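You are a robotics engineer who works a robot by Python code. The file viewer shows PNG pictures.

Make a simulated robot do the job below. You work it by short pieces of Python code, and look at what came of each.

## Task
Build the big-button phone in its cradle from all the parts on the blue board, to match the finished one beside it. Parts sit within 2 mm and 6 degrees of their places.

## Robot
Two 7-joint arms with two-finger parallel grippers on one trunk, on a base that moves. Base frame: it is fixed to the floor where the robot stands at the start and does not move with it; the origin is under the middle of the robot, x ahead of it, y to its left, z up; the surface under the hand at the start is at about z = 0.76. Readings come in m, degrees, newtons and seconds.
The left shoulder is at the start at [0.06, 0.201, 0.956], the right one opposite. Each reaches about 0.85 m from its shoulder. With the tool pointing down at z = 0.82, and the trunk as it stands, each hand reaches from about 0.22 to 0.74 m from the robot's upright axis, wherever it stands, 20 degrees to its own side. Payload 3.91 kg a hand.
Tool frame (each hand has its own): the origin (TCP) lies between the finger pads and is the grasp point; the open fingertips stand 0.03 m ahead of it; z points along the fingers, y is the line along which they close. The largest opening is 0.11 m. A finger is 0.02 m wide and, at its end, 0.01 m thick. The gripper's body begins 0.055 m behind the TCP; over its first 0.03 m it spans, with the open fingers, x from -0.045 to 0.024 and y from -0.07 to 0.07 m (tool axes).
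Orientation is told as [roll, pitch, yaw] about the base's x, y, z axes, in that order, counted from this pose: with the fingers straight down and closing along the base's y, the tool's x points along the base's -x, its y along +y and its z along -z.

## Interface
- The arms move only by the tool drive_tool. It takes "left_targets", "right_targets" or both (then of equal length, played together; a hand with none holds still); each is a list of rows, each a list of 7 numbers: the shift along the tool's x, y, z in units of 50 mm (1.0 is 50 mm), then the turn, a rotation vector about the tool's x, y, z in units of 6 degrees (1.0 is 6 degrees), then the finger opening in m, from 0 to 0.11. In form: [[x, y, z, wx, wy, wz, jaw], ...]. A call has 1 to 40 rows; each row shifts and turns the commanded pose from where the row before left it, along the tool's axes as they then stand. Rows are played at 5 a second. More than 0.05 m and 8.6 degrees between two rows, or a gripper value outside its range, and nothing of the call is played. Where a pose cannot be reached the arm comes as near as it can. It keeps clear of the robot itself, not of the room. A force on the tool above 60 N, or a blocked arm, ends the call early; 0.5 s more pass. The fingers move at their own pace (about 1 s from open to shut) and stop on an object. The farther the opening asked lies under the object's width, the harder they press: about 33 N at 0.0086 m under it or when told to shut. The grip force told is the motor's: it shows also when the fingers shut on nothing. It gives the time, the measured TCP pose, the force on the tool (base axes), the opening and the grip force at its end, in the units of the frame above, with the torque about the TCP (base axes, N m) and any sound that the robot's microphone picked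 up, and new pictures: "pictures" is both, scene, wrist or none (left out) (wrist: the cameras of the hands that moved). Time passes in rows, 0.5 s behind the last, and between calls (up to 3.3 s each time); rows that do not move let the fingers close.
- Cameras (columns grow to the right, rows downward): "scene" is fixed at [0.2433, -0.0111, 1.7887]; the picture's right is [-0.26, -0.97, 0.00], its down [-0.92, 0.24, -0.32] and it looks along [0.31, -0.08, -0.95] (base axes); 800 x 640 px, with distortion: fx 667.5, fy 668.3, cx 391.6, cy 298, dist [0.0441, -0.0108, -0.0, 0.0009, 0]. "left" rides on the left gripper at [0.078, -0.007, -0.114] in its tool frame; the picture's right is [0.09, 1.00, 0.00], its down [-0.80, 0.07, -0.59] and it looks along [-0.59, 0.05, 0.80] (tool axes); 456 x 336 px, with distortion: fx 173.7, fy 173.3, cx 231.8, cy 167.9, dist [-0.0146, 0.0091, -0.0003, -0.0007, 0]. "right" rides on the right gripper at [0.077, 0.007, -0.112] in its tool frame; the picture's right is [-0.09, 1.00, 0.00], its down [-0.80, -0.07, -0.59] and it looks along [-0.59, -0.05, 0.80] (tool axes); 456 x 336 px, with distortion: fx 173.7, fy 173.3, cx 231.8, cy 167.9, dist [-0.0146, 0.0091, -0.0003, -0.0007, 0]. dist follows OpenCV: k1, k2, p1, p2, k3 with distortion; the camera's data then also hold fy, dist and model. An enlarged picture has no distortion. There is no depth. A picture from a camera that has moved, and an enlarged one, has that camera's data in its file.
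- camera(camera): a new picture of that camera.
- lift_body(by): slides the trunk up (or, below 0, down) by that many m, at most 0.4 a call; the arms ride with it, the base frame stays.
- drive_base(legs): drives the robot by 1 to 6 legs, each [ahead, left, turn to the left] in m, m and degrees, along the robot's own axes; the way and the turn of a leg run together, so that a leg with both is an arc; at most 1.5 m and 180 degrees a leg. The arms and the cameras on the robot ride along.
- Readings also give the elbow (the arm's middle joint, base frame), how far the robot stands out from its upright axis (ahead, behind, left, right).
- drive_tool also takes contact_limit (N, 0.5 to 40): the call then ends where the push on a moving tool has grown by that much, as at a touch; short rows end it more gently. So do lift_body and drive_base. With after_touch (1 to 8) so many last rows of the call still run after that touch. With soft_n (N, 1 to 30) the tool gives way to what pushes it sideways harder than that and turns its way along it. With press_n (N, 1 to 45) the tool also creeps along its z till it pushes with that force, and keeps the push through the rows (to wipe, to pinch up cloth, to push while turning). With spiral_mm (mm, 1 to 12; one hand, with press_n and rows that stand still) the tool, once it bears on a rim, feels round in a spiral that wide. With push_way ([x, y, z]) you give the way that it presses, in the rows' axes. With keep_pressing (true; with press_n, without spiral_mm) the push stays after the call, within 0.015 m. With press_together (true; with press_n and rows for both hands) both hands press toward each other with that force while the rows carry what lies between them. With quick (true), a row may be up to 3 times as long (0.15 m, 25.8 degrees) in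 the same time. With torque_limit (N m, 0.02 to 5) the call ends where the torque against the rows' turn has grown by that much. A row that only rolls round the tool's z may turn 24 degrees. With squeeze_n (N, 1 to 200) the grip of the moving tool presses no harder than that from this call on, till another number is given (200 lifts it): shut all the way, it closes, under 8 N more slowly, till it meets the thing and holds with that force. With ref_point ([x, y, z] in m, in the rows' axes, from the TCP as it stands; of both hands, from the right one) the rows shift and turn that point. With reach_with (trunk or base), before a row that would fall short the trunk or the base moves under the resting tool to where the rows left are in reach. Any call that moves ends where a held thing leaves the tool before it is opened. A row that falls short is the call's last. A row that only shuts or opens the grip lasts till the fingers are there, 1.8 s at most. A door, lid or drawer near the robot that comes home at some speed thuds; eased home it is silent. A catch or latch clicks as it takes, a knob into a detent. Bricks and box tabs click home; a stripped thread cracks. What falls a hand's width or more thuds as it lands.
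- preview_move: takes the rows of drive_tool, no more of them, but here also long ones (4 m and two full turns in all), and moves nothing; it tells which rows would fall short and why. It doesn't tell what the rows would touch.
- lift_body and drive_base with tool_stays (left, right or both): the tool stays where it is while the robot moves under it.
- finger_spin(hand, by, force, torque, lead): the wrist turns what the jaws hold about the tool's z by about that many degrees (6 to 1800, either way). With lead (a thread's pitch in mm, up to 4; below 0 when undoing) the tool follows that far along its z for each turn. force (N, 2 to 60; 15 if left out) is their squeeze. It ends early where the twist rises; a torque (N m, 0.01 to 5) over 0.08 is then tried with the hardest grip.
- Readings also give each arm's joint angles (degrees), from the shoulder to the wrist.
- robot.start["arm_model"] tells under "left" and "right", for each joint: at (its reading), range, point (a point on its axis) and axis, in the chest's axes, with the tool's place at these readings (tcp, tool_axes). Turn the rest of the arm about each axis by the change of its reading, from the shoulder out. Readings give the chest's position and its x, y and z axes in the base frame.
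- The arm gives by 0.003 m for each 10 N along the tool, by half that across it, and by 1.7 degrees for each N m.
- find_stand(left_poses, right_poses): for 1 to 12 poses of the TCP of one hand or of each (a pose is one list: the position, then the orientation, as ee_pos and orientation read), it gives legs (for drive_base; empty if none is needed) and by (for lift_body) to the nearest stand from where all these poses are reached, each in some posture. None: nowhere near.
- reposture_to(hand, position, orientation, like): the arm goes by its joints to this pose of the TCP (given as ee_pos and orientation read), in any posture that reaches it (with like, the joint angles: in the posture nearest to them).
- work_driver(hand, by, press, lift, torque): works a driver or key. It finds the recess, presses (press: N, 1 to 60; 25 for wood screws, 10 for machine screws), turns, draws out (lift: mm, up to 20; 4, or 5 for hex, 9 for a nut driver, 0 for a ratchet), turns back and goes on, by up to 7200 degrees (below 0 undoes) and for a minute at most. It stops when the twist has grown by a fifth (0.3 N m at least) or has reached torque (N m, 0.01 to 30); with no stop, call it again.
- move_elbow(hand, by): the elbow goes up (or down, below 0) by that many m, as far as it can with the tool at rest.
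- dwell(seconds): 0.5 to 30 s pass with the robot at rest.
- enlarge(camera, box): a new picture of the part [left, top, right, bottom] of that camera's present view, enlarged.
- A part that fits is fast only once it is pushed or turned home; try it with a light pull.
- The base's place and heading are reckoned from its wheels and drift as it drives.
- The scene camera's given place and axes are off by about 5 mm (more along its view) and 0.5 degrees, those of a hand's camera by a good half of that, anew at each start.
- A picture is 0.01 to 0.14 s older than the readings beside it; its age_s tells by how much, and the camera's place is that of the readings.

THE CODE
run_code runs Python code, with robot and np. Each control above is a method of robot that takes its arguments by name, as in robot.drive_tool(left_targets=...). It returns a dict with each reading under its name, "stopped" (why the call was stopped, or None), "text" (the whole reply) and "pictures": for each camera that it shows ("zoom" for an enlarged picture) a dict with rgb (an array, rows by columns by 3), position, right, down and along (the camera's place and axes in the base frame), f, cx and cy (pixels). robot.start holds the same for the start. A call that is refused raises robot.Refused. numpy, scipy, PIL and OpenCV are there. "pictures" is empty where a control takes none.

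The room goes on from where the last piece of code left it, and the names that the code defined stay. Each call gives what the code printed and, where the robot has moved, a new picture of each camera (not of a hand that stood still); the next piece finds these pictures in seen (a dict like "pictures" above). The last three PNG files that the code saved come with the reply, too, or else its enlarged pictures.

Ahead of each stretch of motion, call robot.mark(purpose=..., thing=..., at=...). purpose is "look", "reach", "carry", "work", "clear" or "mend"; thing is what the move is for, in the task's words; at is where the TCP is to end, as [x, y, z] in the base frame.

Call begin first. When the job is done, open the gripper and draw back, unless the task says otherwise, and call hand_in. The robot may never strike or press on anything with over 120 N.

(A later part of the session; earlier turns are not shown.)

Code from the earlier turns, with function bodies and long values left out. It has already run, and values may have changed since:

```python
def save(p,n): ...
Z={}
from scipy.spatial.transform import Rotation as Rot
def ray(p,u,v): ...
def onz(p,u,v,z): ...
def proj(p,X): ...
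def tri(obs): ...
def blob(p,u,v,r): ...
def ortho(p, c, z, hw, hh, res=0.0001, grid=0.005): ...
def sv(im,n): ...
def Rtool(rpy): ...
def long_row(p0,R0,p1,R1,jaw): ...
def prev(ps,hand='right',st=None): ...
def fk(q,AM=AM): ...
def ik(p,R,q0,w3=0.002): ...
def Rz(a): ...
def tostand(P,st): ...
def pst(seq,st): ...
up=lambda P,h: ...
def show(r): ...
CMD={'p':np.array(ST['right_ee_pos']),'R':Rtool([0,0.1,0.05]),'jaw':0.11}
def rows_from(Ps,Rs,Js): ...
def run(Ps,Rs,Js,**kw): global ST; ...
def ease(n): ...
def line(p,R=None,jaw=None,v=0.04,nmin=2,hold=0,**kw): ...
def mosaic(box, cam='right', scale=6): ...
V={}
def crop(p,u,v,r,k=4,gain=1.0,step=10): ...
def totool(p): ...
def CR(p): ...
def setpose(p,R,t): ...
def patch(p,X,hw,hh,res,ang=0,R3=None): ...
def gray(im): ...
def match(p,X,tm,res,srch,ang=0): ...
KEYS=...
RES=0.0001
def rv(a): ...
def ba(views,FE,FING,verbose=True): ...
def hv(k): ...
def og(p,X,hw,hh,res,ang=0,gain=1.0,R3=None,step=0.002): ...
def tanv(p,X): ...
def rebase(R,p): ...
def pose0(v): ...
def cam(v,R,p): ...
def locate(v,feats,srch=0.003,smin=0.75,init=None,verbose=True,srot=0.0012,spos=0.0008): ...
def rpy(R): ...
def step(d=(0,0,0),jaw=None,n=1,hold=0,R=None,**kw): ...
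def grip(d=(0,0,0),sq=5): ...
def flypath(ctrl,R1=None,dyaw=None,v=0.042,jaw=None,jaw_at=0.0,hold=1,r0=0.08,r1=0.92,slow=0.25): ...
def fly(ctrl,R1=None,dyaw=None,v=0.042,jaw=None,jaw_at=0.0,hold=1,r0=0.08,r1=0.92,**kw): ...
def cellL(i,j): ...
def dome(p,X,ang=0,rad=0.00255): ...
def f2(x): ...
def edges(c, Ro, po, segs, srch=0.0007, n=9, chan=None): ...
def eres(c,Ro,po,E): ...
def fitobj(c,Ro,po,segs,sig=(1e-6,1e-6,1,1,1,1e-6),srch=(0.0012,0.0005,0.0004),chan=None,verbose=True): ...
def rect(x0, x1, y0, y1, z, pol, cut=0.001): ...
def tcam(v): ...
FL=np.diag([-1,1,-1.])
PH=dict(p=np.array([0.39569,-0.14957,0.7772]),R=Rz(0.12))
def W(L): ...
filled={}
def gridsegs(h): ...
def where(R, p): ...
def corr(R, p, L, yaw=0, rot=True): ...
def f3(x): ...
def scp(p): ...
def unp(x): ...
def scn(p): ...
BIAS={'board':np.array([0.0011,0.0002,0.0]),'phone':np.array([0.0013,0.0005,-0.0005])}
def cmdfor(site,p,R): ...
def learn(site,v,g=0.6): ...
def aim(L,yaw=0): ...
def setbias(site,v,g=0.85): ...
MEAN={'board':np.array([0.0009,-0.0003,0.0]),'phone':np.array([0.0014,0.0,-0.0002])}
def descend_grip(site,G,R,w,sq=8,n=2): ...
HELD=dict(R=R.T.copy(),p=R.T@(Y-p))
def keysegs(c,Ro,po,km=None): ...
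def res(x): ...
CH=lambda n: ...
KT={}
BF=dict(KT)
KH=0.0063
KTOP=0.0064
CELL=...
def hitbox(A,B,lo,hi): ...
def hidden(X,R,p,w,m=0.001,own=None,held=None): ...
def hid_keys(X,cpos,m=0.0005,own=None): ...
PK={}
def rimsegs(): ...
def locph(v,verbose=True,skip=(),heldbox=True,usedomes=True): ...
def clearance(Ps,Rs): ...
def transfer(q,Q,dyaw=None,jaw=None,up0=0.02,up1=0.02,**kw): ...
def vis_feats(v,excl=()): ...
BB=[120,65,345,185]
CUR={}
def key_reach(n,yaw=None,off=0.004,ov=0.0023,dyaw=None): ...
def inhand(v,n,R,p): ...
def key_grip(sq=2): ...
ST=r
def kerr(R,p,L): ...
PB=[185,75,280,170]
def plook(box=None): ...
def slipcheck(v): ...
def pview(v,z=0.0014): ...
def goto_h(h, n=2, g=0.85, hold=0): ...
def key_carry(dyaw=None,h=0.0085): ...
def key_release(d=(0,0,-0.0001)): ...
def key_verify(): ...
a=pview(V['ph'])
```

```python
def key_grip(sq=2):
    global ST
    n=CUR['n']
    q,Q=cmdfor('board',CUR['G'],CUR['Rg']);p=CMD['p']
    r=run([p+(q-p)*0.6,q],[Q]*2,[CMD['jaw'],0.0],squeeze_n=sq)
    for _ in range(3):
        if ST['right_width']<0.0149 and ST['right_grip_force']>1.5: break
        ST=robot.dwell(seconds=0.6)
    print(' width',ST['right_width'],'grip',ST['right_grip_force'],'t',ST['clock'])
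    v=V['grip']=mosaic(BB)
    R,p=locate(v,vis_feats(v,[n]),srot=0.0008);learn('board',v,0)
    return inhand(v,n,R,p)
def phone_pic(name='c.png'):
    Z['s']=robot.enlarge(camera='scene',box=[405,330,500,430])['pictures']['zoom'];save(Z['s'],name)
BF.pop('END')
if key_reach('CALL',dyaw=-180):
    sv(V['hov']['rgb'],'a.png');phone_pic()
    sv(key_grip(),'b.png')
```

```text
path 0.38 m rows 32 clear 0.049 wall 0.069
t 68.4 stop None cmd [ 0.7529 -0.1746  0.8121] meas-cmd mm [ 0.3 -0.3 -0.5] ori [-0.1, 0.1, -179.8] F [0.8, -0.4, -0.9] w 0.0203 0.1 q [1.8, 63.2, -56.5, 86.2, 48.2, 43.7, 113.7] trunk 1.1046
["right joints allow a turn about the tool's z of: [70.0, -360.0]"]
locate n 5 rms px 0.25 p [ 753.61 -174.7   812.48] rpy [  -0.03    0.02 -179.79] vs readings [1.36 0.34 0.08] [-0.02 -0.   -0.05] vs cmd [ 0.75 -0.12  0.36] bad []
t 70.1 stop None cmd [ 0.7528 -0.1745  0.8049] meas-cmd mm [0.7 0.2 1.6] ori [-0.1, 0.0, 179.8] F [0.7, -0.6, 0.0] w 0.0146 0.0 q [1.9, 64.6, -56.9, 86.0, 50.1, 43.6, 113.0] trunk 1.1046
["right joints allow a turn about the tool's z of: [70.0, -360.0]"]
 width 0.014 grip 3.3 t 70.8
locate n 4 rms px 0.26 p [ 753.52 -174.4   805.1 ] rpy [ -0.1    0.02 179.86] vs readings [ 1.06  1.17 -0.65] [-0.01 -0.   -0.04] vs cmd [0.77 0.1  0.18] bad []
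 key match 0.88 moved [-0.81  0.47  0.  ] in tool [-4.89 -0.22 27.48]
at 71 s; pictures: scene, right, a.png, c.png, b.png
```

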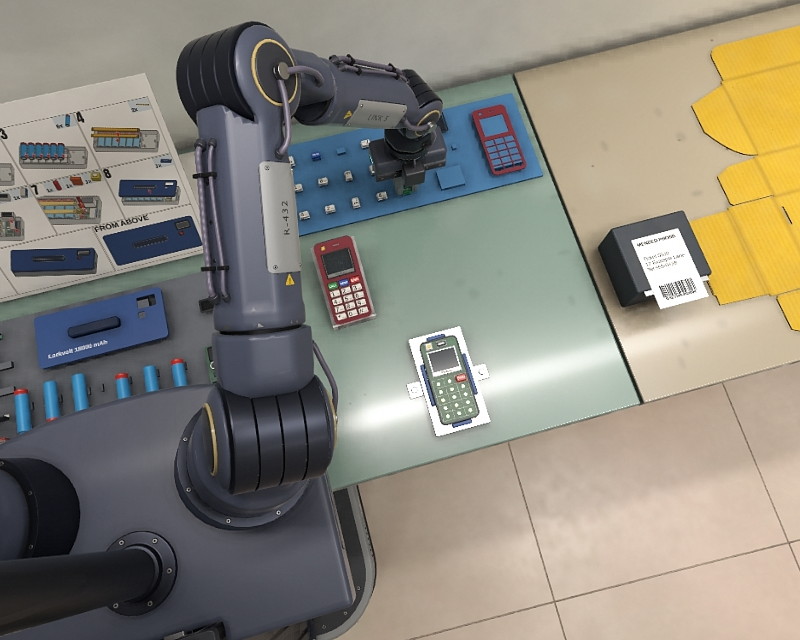

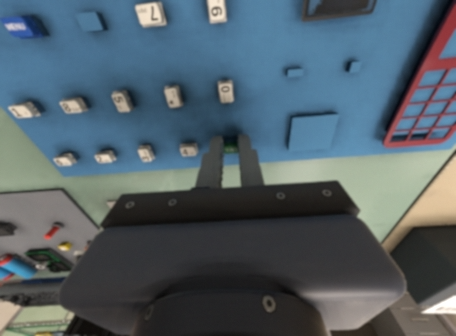

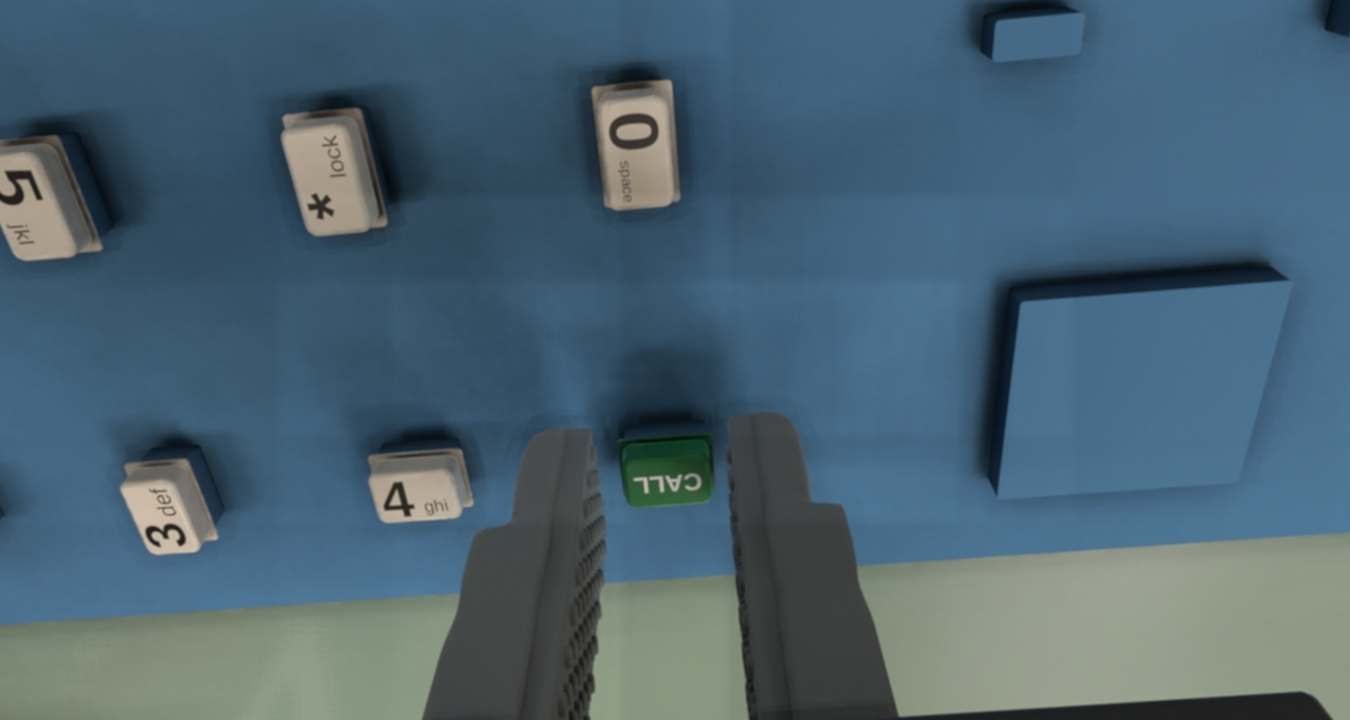

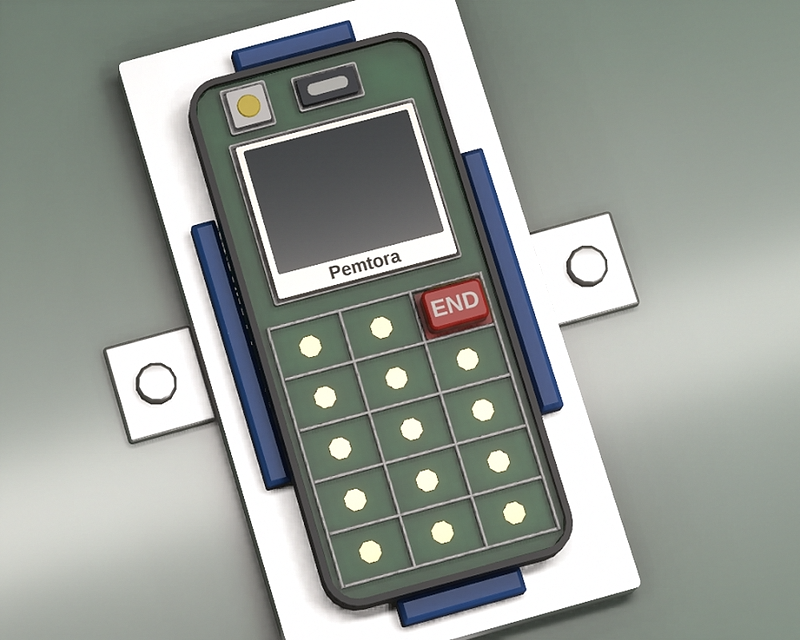

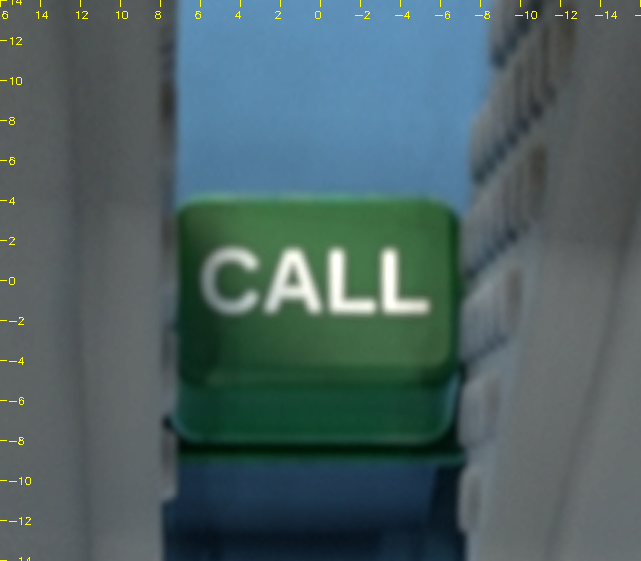

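```python
Z['s']=robot.enlarge(camera='scene',box=[365,160,435,216])['pictures']['zoom']
cs=scn(Z['s']);v=V['grip'];R,p=v['T'];c=cam(v,R,p)
for n in ['4']: print(n,(match(cs,KT[n]['X'],KT[n]['tm'],RES,0.002,KT[n]['ang'])[2]-KT[n]['X'])*1000)
X=KT['CALL']['X']
sv(np.hstack([og(cc,X,0.02,0.016,0.00005,gain=1.6,step=0.002) for cc in (scn(Z['k2']),cs)]),'a.png')
uv,s_,Y=match(cs,X,KT['CALL']['tm'][:,4:-4],RES,0.003,180.1);print(s_,Y)
if Y is not None:
    P,e=tri([(cs,*uv),(c,*proj(c,p+R@HELD['p'])[0])]);print((P-X)*1000,e,R.T@(P-p)*1000)
```

```text
4 [ 0.029  -0.0291  0.    ]
0.8990521430969238 [ 0.749  -0.1742  0.7776]
[-0.6219  0.4388  0.3301] [np.float64(1.3706885608816386e-05), np.float64(1.3706885608856722e-05)] [-4.6935 -0.1932 27.1501]
at 71 s; pictures: a.png
```

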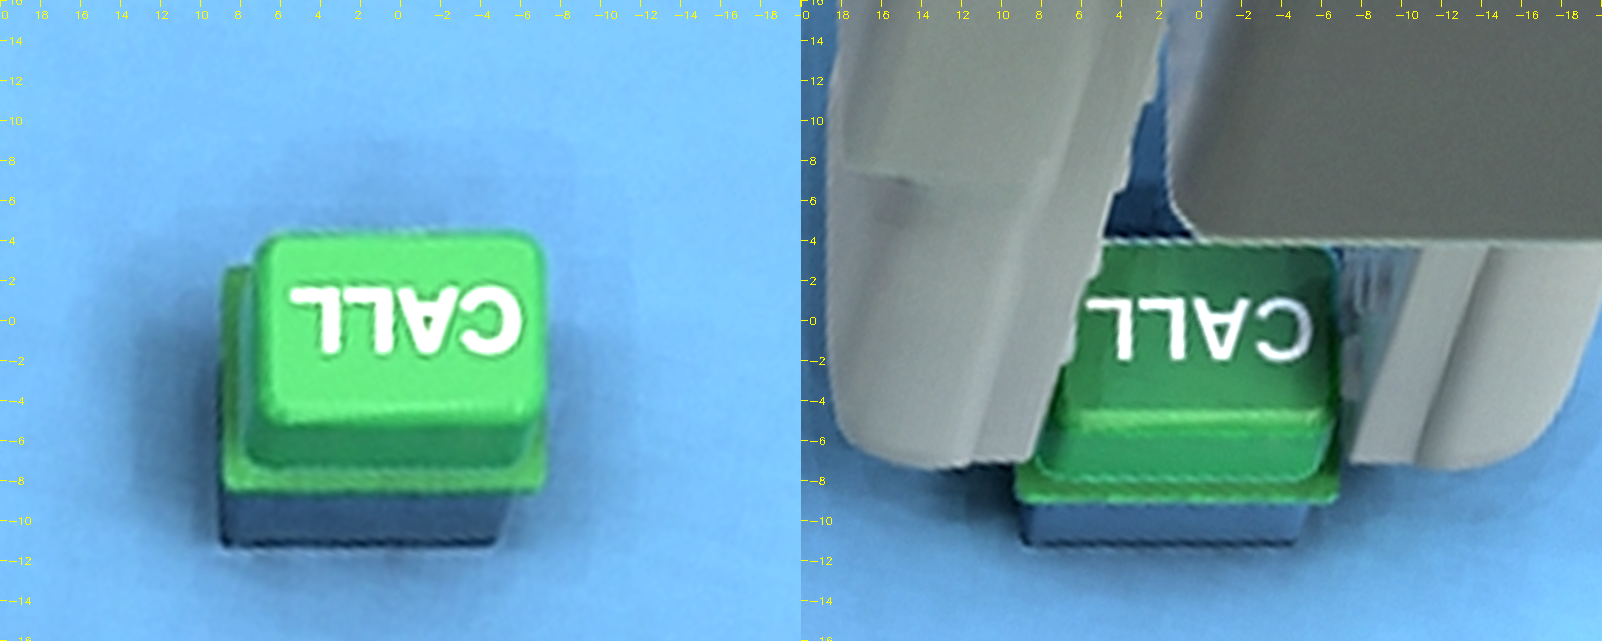

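```python
HELD['p']=R.T@(P-p)
def aim(L,yaw=0):
    h=HELD['p'].copy()
    if HELD.get('cy') is not None: h[1]=HELD['cy']
    Rw=PH['R']@Rz(yaw)@HELD['R'].T
    return W(L)-Rw@h,Rw
def where(R,p):
    h=HELD['p'].copy()
    if HELD.get('cy') is not None: h[1]=HELD['cy']
    return PH['R'].T@(p+R@h-PH['p'])*1000,Rot.from_matrix(PH['R'].T@R@HELD['R']).as_euler('xyz',degrees=True)
HELD['cy']=-0.00005
def key_set():
    # down to just over the walls, then into the cell, then let go
    ims=[]
    goto_h(0.0025);plook()
    for k in range(2):
        d=CUR['d'];u=d[2]-KH*1000
        if u<1.1: break
        if np.abs(d[:2]).max()>0.45 and u>1.9: goto_h(0.0021,n=1,g=1.0)
        else: goto_h(0.0001,n=2,g=1.0)
        plook()
    ims.append(pview(V['ph']));d=CUR['d'];u=d[2]-KH*1000
    if u<1.15 and np.abs(d[:2]).max()<0.6:
        ims.append(key_release((-d[0]*0.0005,-d[1]*0.0005,-max(0.0001,(u-0.3)/1000))));ok=True
    else: ok=False;print(' NOT RELEASED')
    sv(np.hstack(ims),'a.png');return ok
if key_carry(dyaw=180): key_set()
```

```text
path 0.38 m rows 32 clear 0.046 wall 0.069
t 77.4 stop None cmd [ 0.4146 -0.1322  0.8193] meas-cmd mm [ 1.  -0.5 -0.9] ori [-0.3, -0.1, -0.3] F [0.0, -1.0, 0.3] w 0.0147 4.6 q [62.9, 28.5, -15.7, 137.9, -25.4, -5.9, -49.5] trunk 1.1047
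["right joints allow a turn about the tool's z of: [340.0, -180.0]"]
 locph pts 11 rms 0.15 edges 70 med 0.35 sd [0.04 0.03 0.08] rpy [-0.26 -0.06 -0.15] vs readings [0.17 0.42 0.28] 0.09 vs cmd [ 2.02  0.44 -1.11] bad []
 >> key off by x 0.95 y 0.17, underside 7.49 mm, rpy [-0.16 -0.07  0.  ] tips 10.94
 slip [ 0.04  0.01 -0.  ] 0.93
t 78.1 stop None cmd [ 0.4138 -0.1324  0.8141] meas-cmd mm [ 2.2 -0.5 -1. ] ori [-0.3, -0.1, -0.3] F [0.2, -0.3, -0.1] w 0.0147 4.9 q [63.3, 29.8, -15.9, 137.5, -25.5, -6.9, -49.6] trunk 1.1047
["right joints allow a turn about the tool's z of: [340.0, -180.0]"]
 locph pts 9 rms 0.18 edges 66 med 0.34 sd [0.04 0.03 0.09] rpy [-0.29 -0.1  -0.2 ] vs readings [-0.71  0.04 -0.47] 0.08 vs cmd [ 1.66  0.05 -1.24] bad []
 >> key off by x -0.16 y -0.44, underside 2.23 mm, rpy [-0.19 -0.12 -0.05] tips 5.67
t 78.7 stop None cmd [ 0.414  -0.1321  0.812 ] meas-cmd mm [ 1.8  0.2 -0.8] ori [-0.3, -0.1, -0.3] F [0.7, -0.1, 2.5] w 0.0147 4.2 q [63.1, 30.3, -16.0, 137.4, -25.4, -7.4, -49.6] trunk 1.1047
["right joints allow a turn about the tool's z of: [340.0, -180.0]"]
 locph pts 9 rms 0.19 edges 64 med 0.33 sd [0.04 0.03 0.09] rpy [-0.3  -0.04 -0.19] vs readings [-0.17 -0.27 -0.1 ] 0.09 vs cmd [ 1.56  0.18 -0.79] bad []
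 >> key off by x -0.07 y 0.03, underside 0.55 mm, rpy [-0.2  -0.06 -0.04] tips 4.00
t 79.5 stop None cmd [ 0.414  -0.1321  0.8117] meas-cmd mm [ 0.8 -0.4 -1.1] ori [-0.2, -0.1, -0.3] F [-0.6, 0.2, 0.3] w 0.0185 0.1 q [62.9, 30.5, -16.1, 137.4, -25.2, -7.4, -49.6] trunk 1.1047
["right joints allow a turn about the tool's z of: [340.0, -180.0]"]
 locph pts 9 rms 0.19 edges 66 med 0.35 sd [0.04 0.03 0.09] rpy [-0.2  -0.04 -0.17] vs readings [-0.07  0.67  0.17] 0.09 vs cmd [ 1.69  0.65 -1.27] bad []
 == CALL seated? legend off by [ 0.15 -0.21 -0.  ] score 0.95
at 80 s; pictures: scene, right, a.png
```

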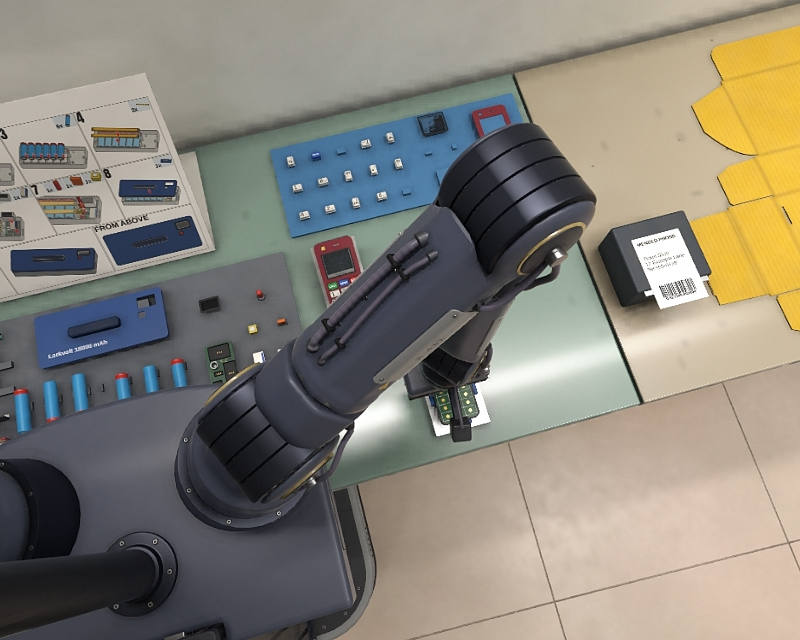

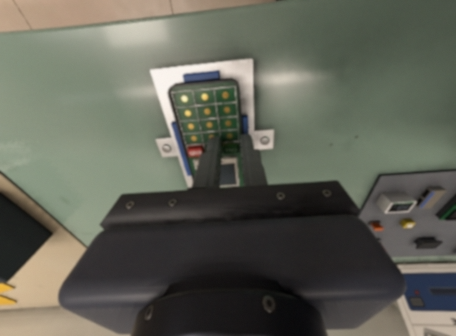

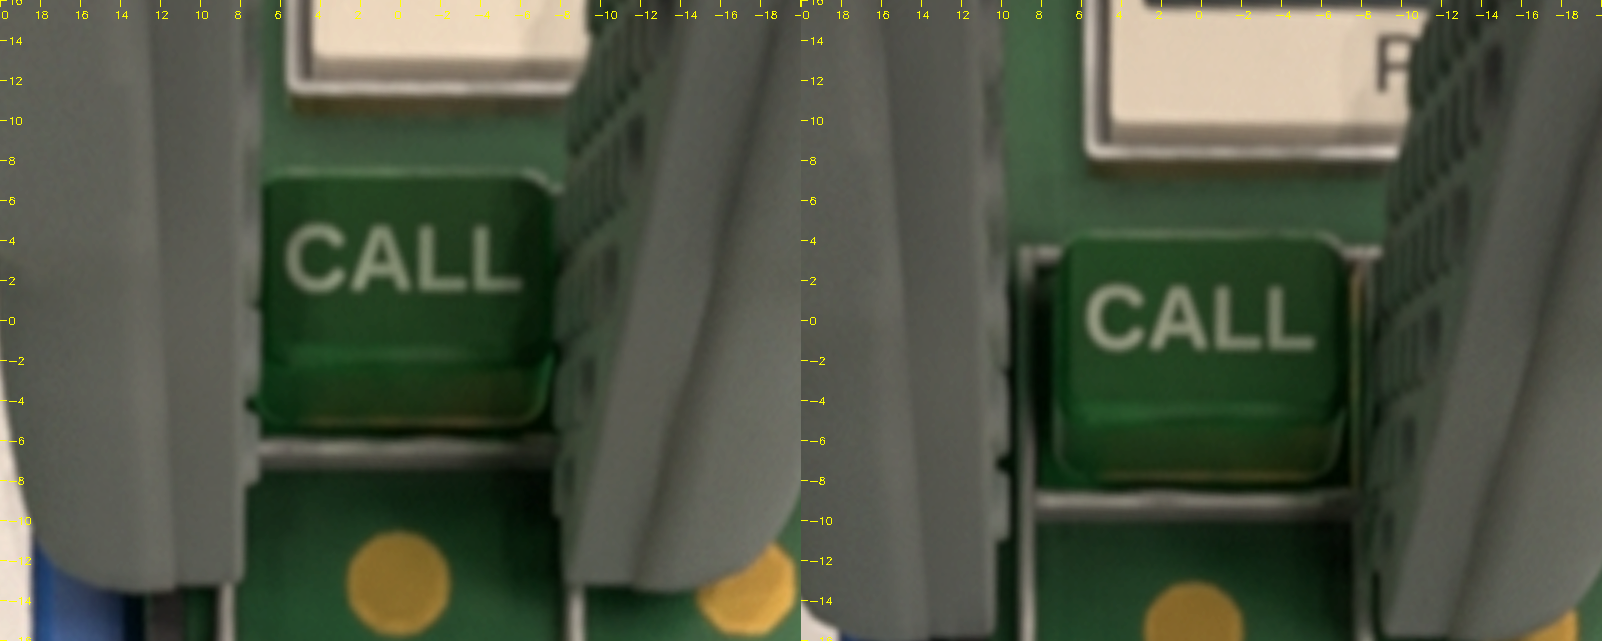

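```python
def inhand(v,n,R,p,frac=0.5):
    c=cam(v,R,p);X=KT[n]['X']
    uv,s_,Y=match(c,X,KT[n]['tm'][:,4:-4],RES,0.003,KT[n]['ang'])
    if Y is None or s_<0.7:
        print(' KEY NOT MATCHED');CUR['ok']=False;return og(c,X,0.016,0.014,0.00005,gain=1.5,R3=R@FL)
    away=-(R.T@(Y-X))[0];dz=max(0,frac*away)
    o,d=ray(c,*uv);Y2=o+d*(X[2]+dz-o[2])/d[2]
    print(' key match %.2f'%s_,'moved',((Y-X)*1000).round(2),'lift guess %.2f'%(dz*1000),'in tool',(R.T@(Y2-p)*1000).round(2))
    Rk=Rz(KEYS[n][3]+((rpy(R)[2]-CUR['yaw']+180)%360-180))
    HELD.update(R=R.T@Rk,p=R.T@(Y2-p));h=HELD['p']
    HELD['box']=(h+[-0.0062,-0.0085,-0.0003],h+[0.0062,0.0085,0.0066])
    CUR['ok']=abs(h[1])<0.0005 and 0.0262<h[2]<0.0295 and abs(away)<0.002 and 0.0135<ST['right_width']<0.0152
    return og(c,Y,0.016,0.014,0.00005,gain=1.5,R3=R@FL)
def do_key(n,**kw):
    if not key_reach(n,**kw): return False
    phone_pic();sv(key_grip(),'b.png');BF.pop(n)
    if not CUR['ok']: return False
    return key_carry() and key_set()
BF.pop('CALL')
print(do_key('1'))
```

```text
path 0.51 m rows 16 clear 0.024 wall 0.091
t 83.1 stop None cmd [0.797  0.0014 0.8121] meas-cmd mm [ 2.4 -0.2 -1.6] ori [-0.3, 0.2, 0.0] F [-0.1, 0.2, -0.2] w 0.0199 0.0 q [5.9, 53.6, -11.3, 92.2, -20.7, 32.0, 4.9] trunk 1.104
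["right joints allow a turn about the tool's z of: [230.0, -210.0]"]
locate n 5 rms px 0.13 p [798.39   1.57 811.61] rpy [-0.24  0.23  0.14] vs readings [-1.01  0.88  0.59] [-0.    0.    0.04] vs cmd [ 1.41  0.17 -0.51] bad []
t 84.1 stop None cmd [0.7964 0.0013 0.8055] meas-cmd mm [ 2.6 -1.  -0.2] ori [-0.3, 0.2, 0.0] F [0.4, 0.0, -0.9] w 0.0138 10.3 q [6.2, 54.5, -11.3, 92.0, -20.7, 31.3, 5.0] trunk 1.104
["right joints allow a turn about the tool's z of: [230.0, -210.0]"]
 width 0.0138 grip 10.3 t 84.1
locate n 4 rms px 0.09 p [798.     1.43 805.09] rpy [-0.22  0.2   0.15] vs readings [-1.57  0.35 -0.7 ] [ 0.   -0.    0.01] vs cmd [ 1.59  0.15 -0.44] bad []
 key match 0.87 moved [ 0.18 -0.17  0.  ] lift guess 0.09 in tool [-3.81 -0.11 27.36]
NO PATH
False
at 84 s; pictures: scene, right, c.png, b.png
```

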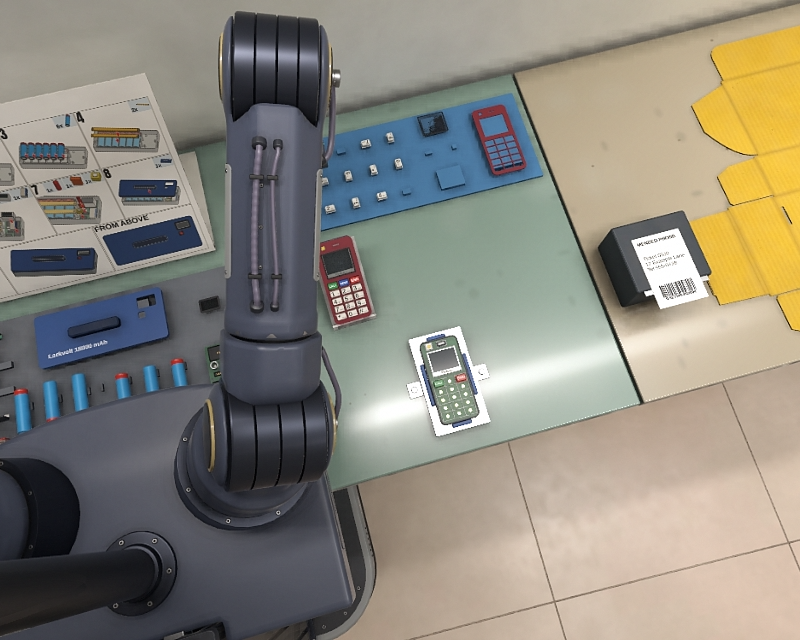

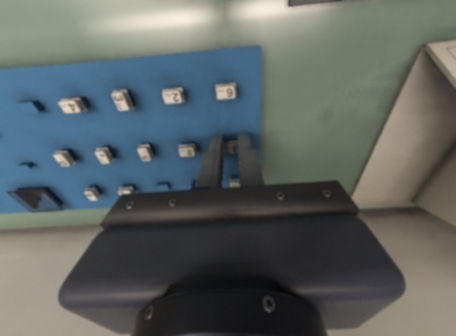

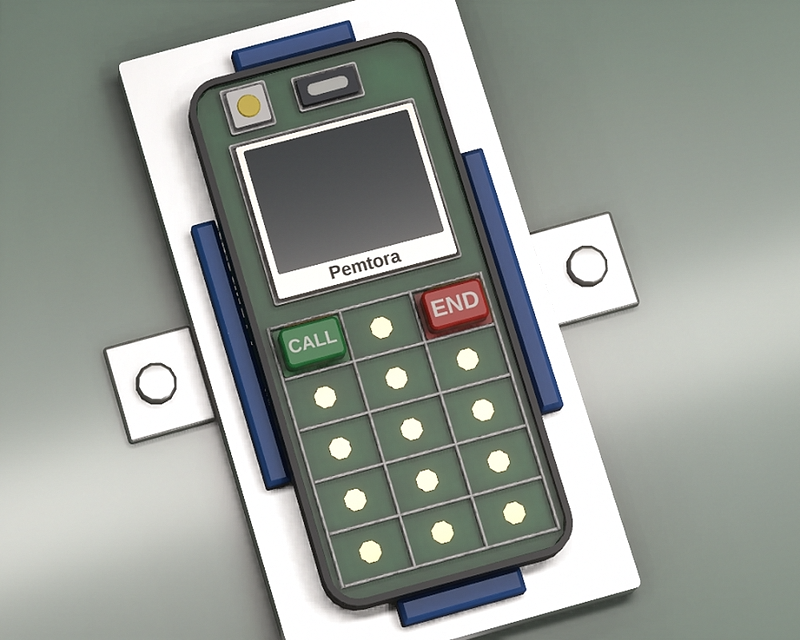

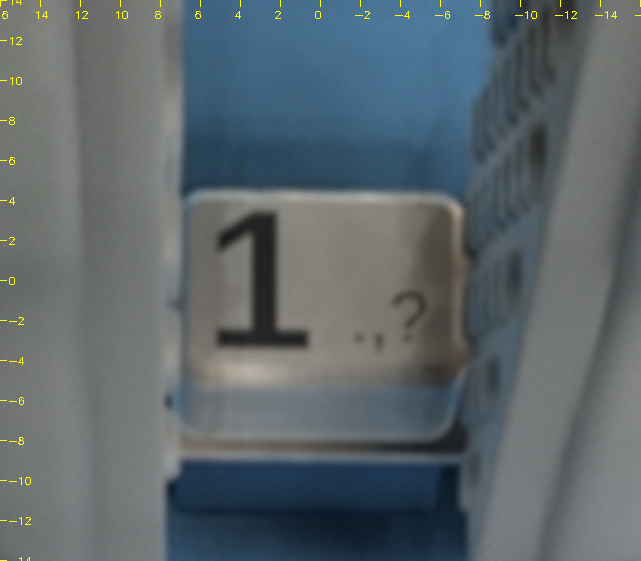

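```python
def transfer(q,Q,dyaw=None,jaw=None,up0=0.02,up1=0.02,**kw):
    p=CMD['p'];best=None;u=(q-p)*[1,1,0]
    endc=min(clearance([p,p],[CMD['R']]*2)[0],clearance([q,q],[Q]*2)[0])
    cands=[]
    for h in(0.05,0.065,0.08,0.1,0.125,0.15):
        for dy in(0,-0.04,-0.08,-0.12,-0.16,-0.2):
            for h2 in sorted({0.05,h}):
                far=p[0]>q[0]
                a=p+u*0.1+[0,dy*far,h if far else h2];b=q-u*0.1+[0,dy*(not far),h2 if far else h]
                ctrl=[p+[0,0,up0],a,b,q+[0,0,up1],q]
                cands.append((np.linalg.norm(np.diff(np.array([p]+ctrl),axis=0),axis=1).sum(),ctrl))
    for _,ctrl in sorted(cands,key=lambda c:c[0]):
        Ps,Rs,Js=flypath(ctrl,Q,dyaw,jaw=jaw,jaw_at=0.08,hold=0,r0=0.06,r1=0.93)
        cl=clearance(Ps,Rs);L=np.linalg.norm(np.diff(np.array([p]+Ps),axis=0),axis=1).sum()
        if cl[0]>=min(0.022,endc-0.003) and cl[1]>0.012: best=1;break
    if best is None: print('NO PATH');return None
    t=robot.preview_move(right_targets=rows_from(Ps,Rs,Js))['text']
    if 'every row' not in t: print('NOT MOVED',t);return None
    print(' path %.2f m rows %d clear %.3f wall %.3f'%(L,len(Ps),*cl))
    return run(Ps,Rs,Js,**kw)
print(key_carry() and key_set())
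```

```text
path 0.49 m rows 16 clear 0.028 wall 0.092
t 87.7 stop None cmd [ 0.403  -0.1321  0.8195] meas-cmd mm [ 0.3 -0.1 -1.5] ori [0.1, 0.2, -0.3] F [-0.7, 0.4, 1.0] w 0.0143 4.4 q [64.6, 28.7, -17.3, 138.2, -36.1, -6.9, -41.4] trunk 1.1053
["right joints allow a turn about the tool's z of: [340.0, -180.0]"]
 locph pts 8 rms 0.17 edges 57 med 0.35 sd [0.05 0.04 0.12] rpy [ 0.08  0.24 -0.14] vs readings [-0.16 -0.07  0.37] 0.12 vs cmd [ 0.36  0.54 -1.97] bad []
 >> key off by x -0.75 y 0.48, underside 6.63 mm, rpy [0.3  0.03 0.01] tips 10.31
 slip [0.04 0.07 0.  ] 0.85
t 88.4 stop None cmd [ 0.4037 -0.1324  0.8151] meas-cmd mm [ 0.   1.3 -1.6] ori [0.0, 0.2, -0.3] F [0.2, -0.1, -0.4] w 0.0143 4.6 q [64.0, 29.8, -17.9, 137.9, -35.7, -7.8, -41.5] trunk 1.1053
["right joints allow a turn about the tool's z of: [330.0, -180.0]"]
 locph pts 9 rms 0.16 edges 54 med 0.36 sd [0.05 0.03 0.11] rpy [-0.06  0.19 -0.19] vs readings [-0.21 -0.09  0.46] 0.05 vs cmd [ 0.53  0.77 -1.63] bad []
 >> key off by x 0.06 y 0.35, underside 2.56 mm, rpy [ 0.15 -0.01 -0.04] tips 6.23
t 89.0 stop None cmd [ 0.4036 -0.1327  0.8126] meas-cmd mm [ 0.1 -0.8 -1.6] ori [0.0, 0.2, -0.4] F [0.8, 0.3, 0.8] w 0.0143 4.1 q [63.9, 30.4, -17.9, 137.5, -35.5, -7.9, -41.4] trunk 1.1053
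["right joints allow a turn about the tool's z of: [340.0, -180.0]"]
 locph pts 9 rms 0.17 edges 54 med 0.31 sd [0.04 0.03 0.1 ] rpy [ 0.05  0.19 -0.26] vs readings [ 0.89  0.86 -0.1 ] 0.06 vs cmd [ 1.09  0.36 -1.34] bad []
 >> key off by x 0.56 y -0.29, underside 0.39 mm, rpy [ 0.27 -0.01 -0.11] tips 4.07
t 89.8 stop None cmd [ 0.4033 -0.1326  0.8125] meas-cmd mm [ 0.1  1.4 -1.5] ori [-0.5, 0.4, -0.4] F [0.1, 0.4, 0.3] w 0.0182 0.0 q [62.2, 30.9, -19.6, 137.9, -34.7, -9.2, -41.8] trunk 1.1053
["right joints allow a turn about the tool's z of: [330.0, -180.0]"]
 locph pts 8 rms 0.16 edges 52 med 0.35 sd [0.05 0.03 0.11] rpy [-0.47  0.4  -0.34] vs readings [ 0.21  0.43 -0.08] 0.03 vs cmd [ 0.84  1.09 -1.97] bad []
 == 1 seated? legend off by [ 0.06  0.26 -0.  ] score 0.93
True
at 90 s; pictures: scene, right, a.png
```

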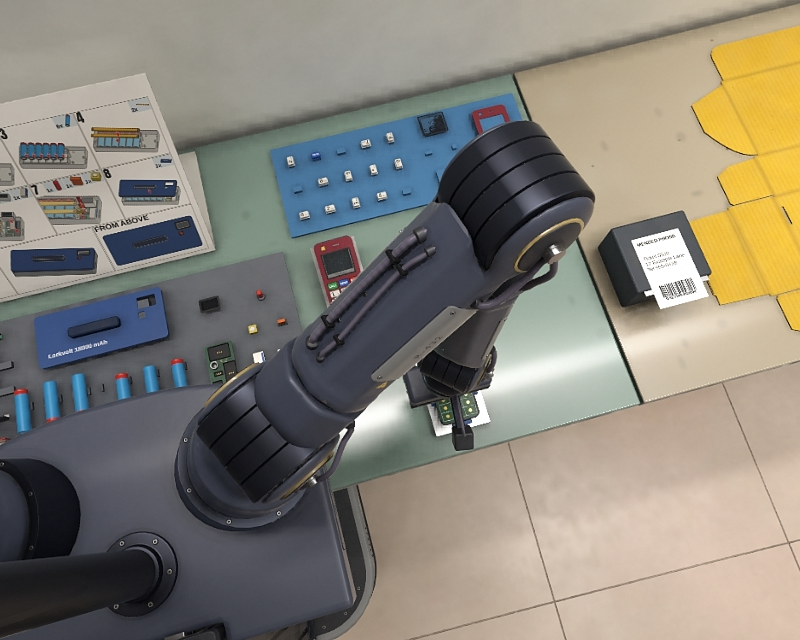

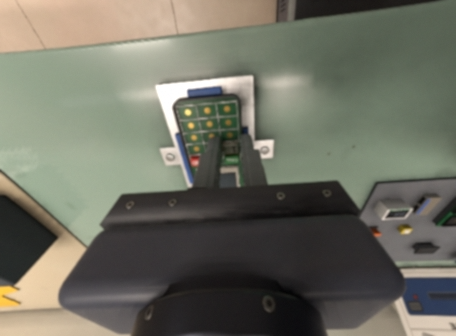

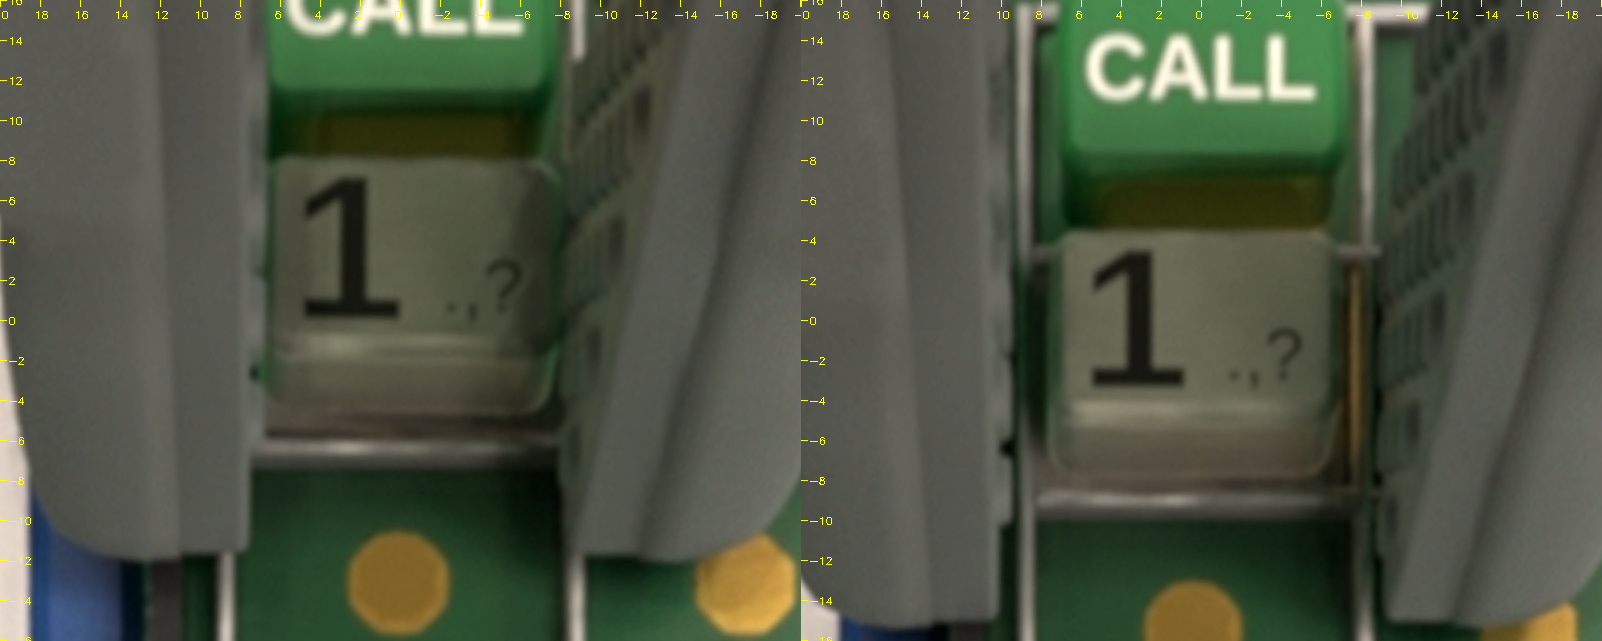

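```python
MEAN['phone']=np.array([0.0011,0.0004,-0.0009]);MEAN['board']=np.array([0.0008,0.0,0.0002])
print(do_key('3'))
```

```text
path 0.39 m rows 17 clear 0.013 wall 0.124
t 93.5 stop None cmd [ 0.7488 -0.0907  0.8124] meas-cmd mm [-0.4  0.4 -0.1] ori [-0.2, 0.3, 89.9] F [-0.3, -0.7, -0.6] w 0.0211 0.0 q [34.7, 47.4, 11.3, 97.3, -48.8, 35.8, -77.3] trunk 1.1058
["right joints allow a turn about the tool's z of: [330.0, -110.0]"]
locate n 4 rms px 0.16 p [748.54 -91.03 811.69] rpy [-0.15  0.33 89.93] vs readings [ 0.51 -0.55 -0.3 ] [ 0. -0. -0.] vs cmd [-0.23 -0.35 -0.73] bad []
t 95.4 stop None cmd [ 0.7495 -0.0904  0.8058] meas-cmd mm [ 0.  -1.3  1.2] ori [0.1, 0.1, 90.0] F [-0.3, -0.2, -0.7] w 0.0136 8.9 q [34.9, 48.5, 11.2, 96.4, -48.7, 35.8, -77.7] trunk 1.1058
["right joints allow a turn about the tool's z of: [330.0, -110.0]"]
 width 0.0136 grip 8.9 t 95.4
locate n 3 rms px 0.12 p [749.41 -91.15 805.21] rpy [ 0.14  0.08 90.03] vs readings [ 0.57 -0.08 -1.14] [ 0.    0.   -0.01] vs cmd [-0.09 -0.72 -0.57] bad []
 key match 0.90 moved [-0.42  0.11  0.  ] lift guess 0.05 in tool [-4.59  0.19 27.53]
 path 0.39 m rows 17 clear 0.013 wall 0.124
t 99.2 stop None cmd [ 0.4021 -0.1675  0.8204] meas-cmd mm [ 1.3 -0.1  0.3] ori [0.0, 0.3, -0.2] F [0.5, -0.2, 0.5] w 0.0142 3.2 q [77.0, 26.6, -4.9, 131.8, -27.1, 2.2, -53.7] trunk 1.1041
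["right joints allow a turn about the tool's z of: [330.0, -170.0]"]
 locph pts 10 rms 0.12 edges 66 med 0.19 sd [0.05 0.04 0.09] rpy [ 0.12  0.18 -0.26] vs readings [ 0.48 -0.32 -0.22] -0.07 vs cmd [ 1.32 -0.13 -0.39] bad []
 >> key off by x 0.18 y -0.54, underside 9.01 mm, rpy [-0.02  0.1  -0.11] tips 12.85
 slip [-0.01 -0.17 -0.  ] 0.92
t 100.1 stop None cmd [ 0.4019 -0.1671  0.814 ] meas-cmd mm [ 0.4  0.4 -0.6] ori [0.1, 0.3, -0.2] F [0.2, 0.0, -0.7] w 0.0142 3.5 q [75.9, 28.3, -6.2, 131.6, -27.2, 0.7, -53.5] trunk 1.1041
["right joints allow a turn about the tool's z of: [360.0, -250.0]"]
 locph pts 9 rms 0.13 edges 59 med 0.17 sd [0.05 0.03 0.09] rpy [ 0.13  0.28 -0.24] vs readings [ 0.25 -0.3  -0.75] -0.09 vs cmd [ 1.19  0.48 -1.25] bad []
 >> key off by x -0.19 y 0.52, underside 1.70 mm, rpy [-0.01  0.2  -0.09] tips 5.54
t 100.8 stop None cmd [ 0.402  -0.1676  0.8124] meas-cmd mm [ 2.7 -0.2 -1.4] ori [0.1, 0.3, -0.2] F [-0.3, 0.5, 0.0] w 0.0142 3.6 q [75.8, 28.6, -6.2, 131.3, -27.1, 0.6, -53.4] trunk 1.1041
["right joints allow a turn about the tool's z of: [360.0, -250.0]"]
 locph pts 8 rms 0.12 edges 63 med 0.28 sd [0.05 0.03 0.09] rpy [ 0.13  0.2  -0.23] vs readings [-0.16  0.46  0.3 ] -0.0 vs cmd [ 1.96  0.26 -0.94] bad []
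 >> key off by x 0.71 y -0.23, underside 0.40 mm, rpy [-0.01  0.12 -0.08] tips 4.24
 NOT RELEASED
False
at 101 s; pictures: scene, right, c.png, b.png, a.png
```

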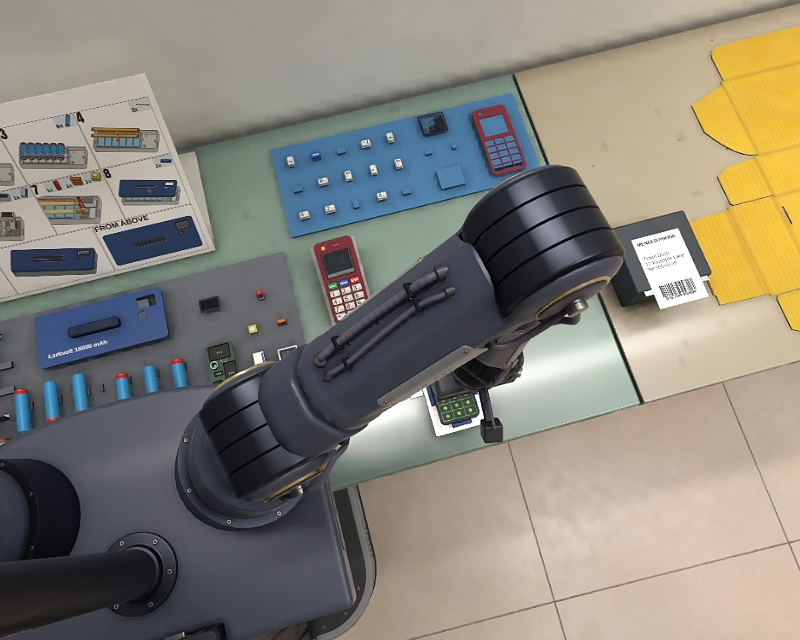

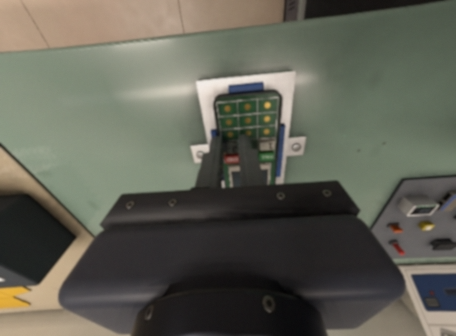

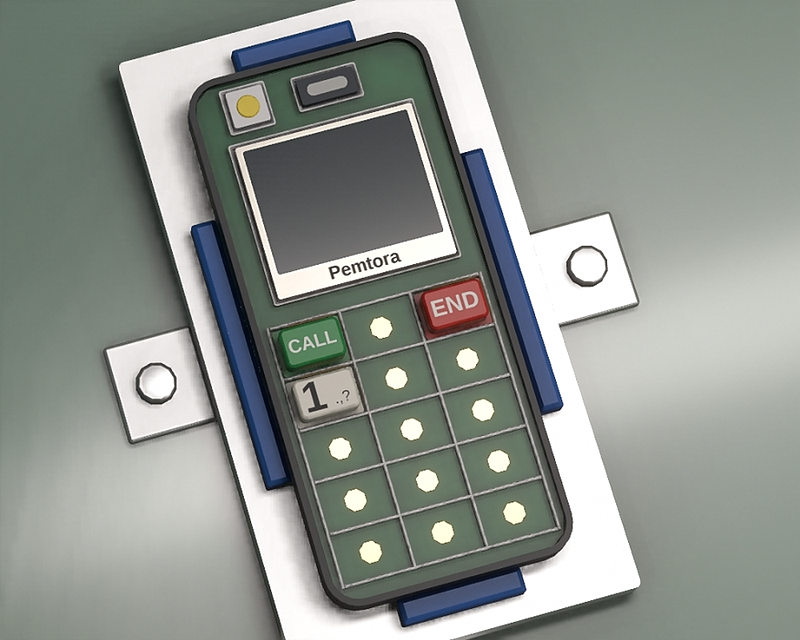

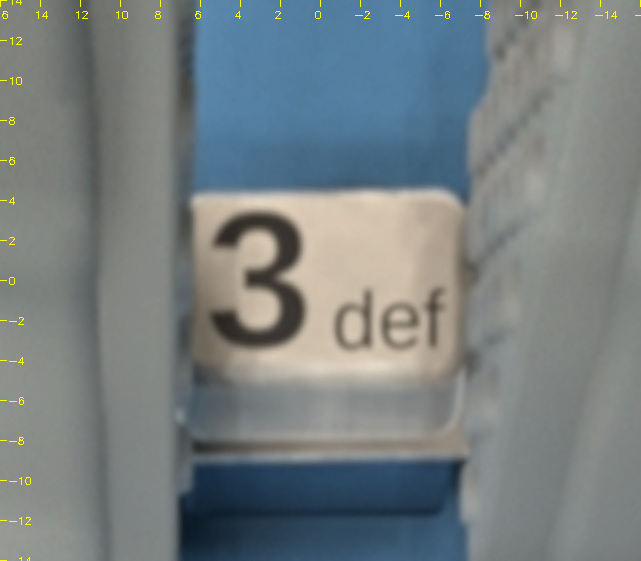

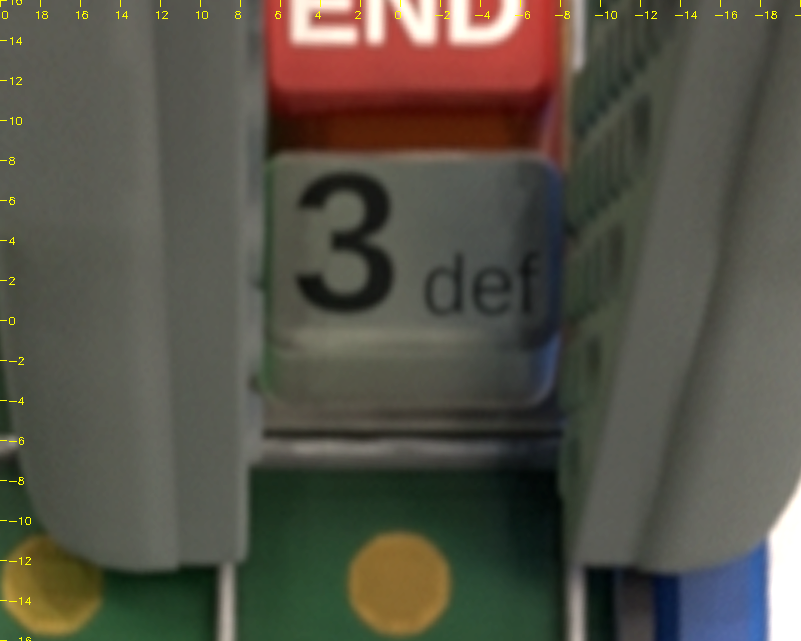

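```python
slipcheck(V['ph'])
sv(key_release((-0.0005,0.0001,-0.0002)),'a.png')
```

```text
slip [-0.05 -0.18 -0.  ] 0.90
t 101.8 stop None cmd [ 0.4015 -0.1675  0.8122] meas-cmd mm [ 0.3 -0.8  0. ] ori [0.1, 0.3, -0.2] F [-0.3, -0.8, 0.3] w 0.018 0.1 q [76.3, 28.5, -6.0, 131.3, -27.2, 0.8, -53.5] trunk 1.1041
["right joints allow a turn about the tool's z of: [360.0, -250.0]"]
 locph pts 9 rms 0.14 edges 61 med 0.20 sd [0.04 0.03 0.09] rpy [ 0.18  0.26 -0.23] vs readings [-0.08  0.11 -0.29] -0.05 vs cmd [ 1.14 -0.   -0.47] bad []
 == 3 seated? legend off by [ 0.18  0.   -0.  ] score 0.95
at 102 s; pictures: scene, right, a.png
```

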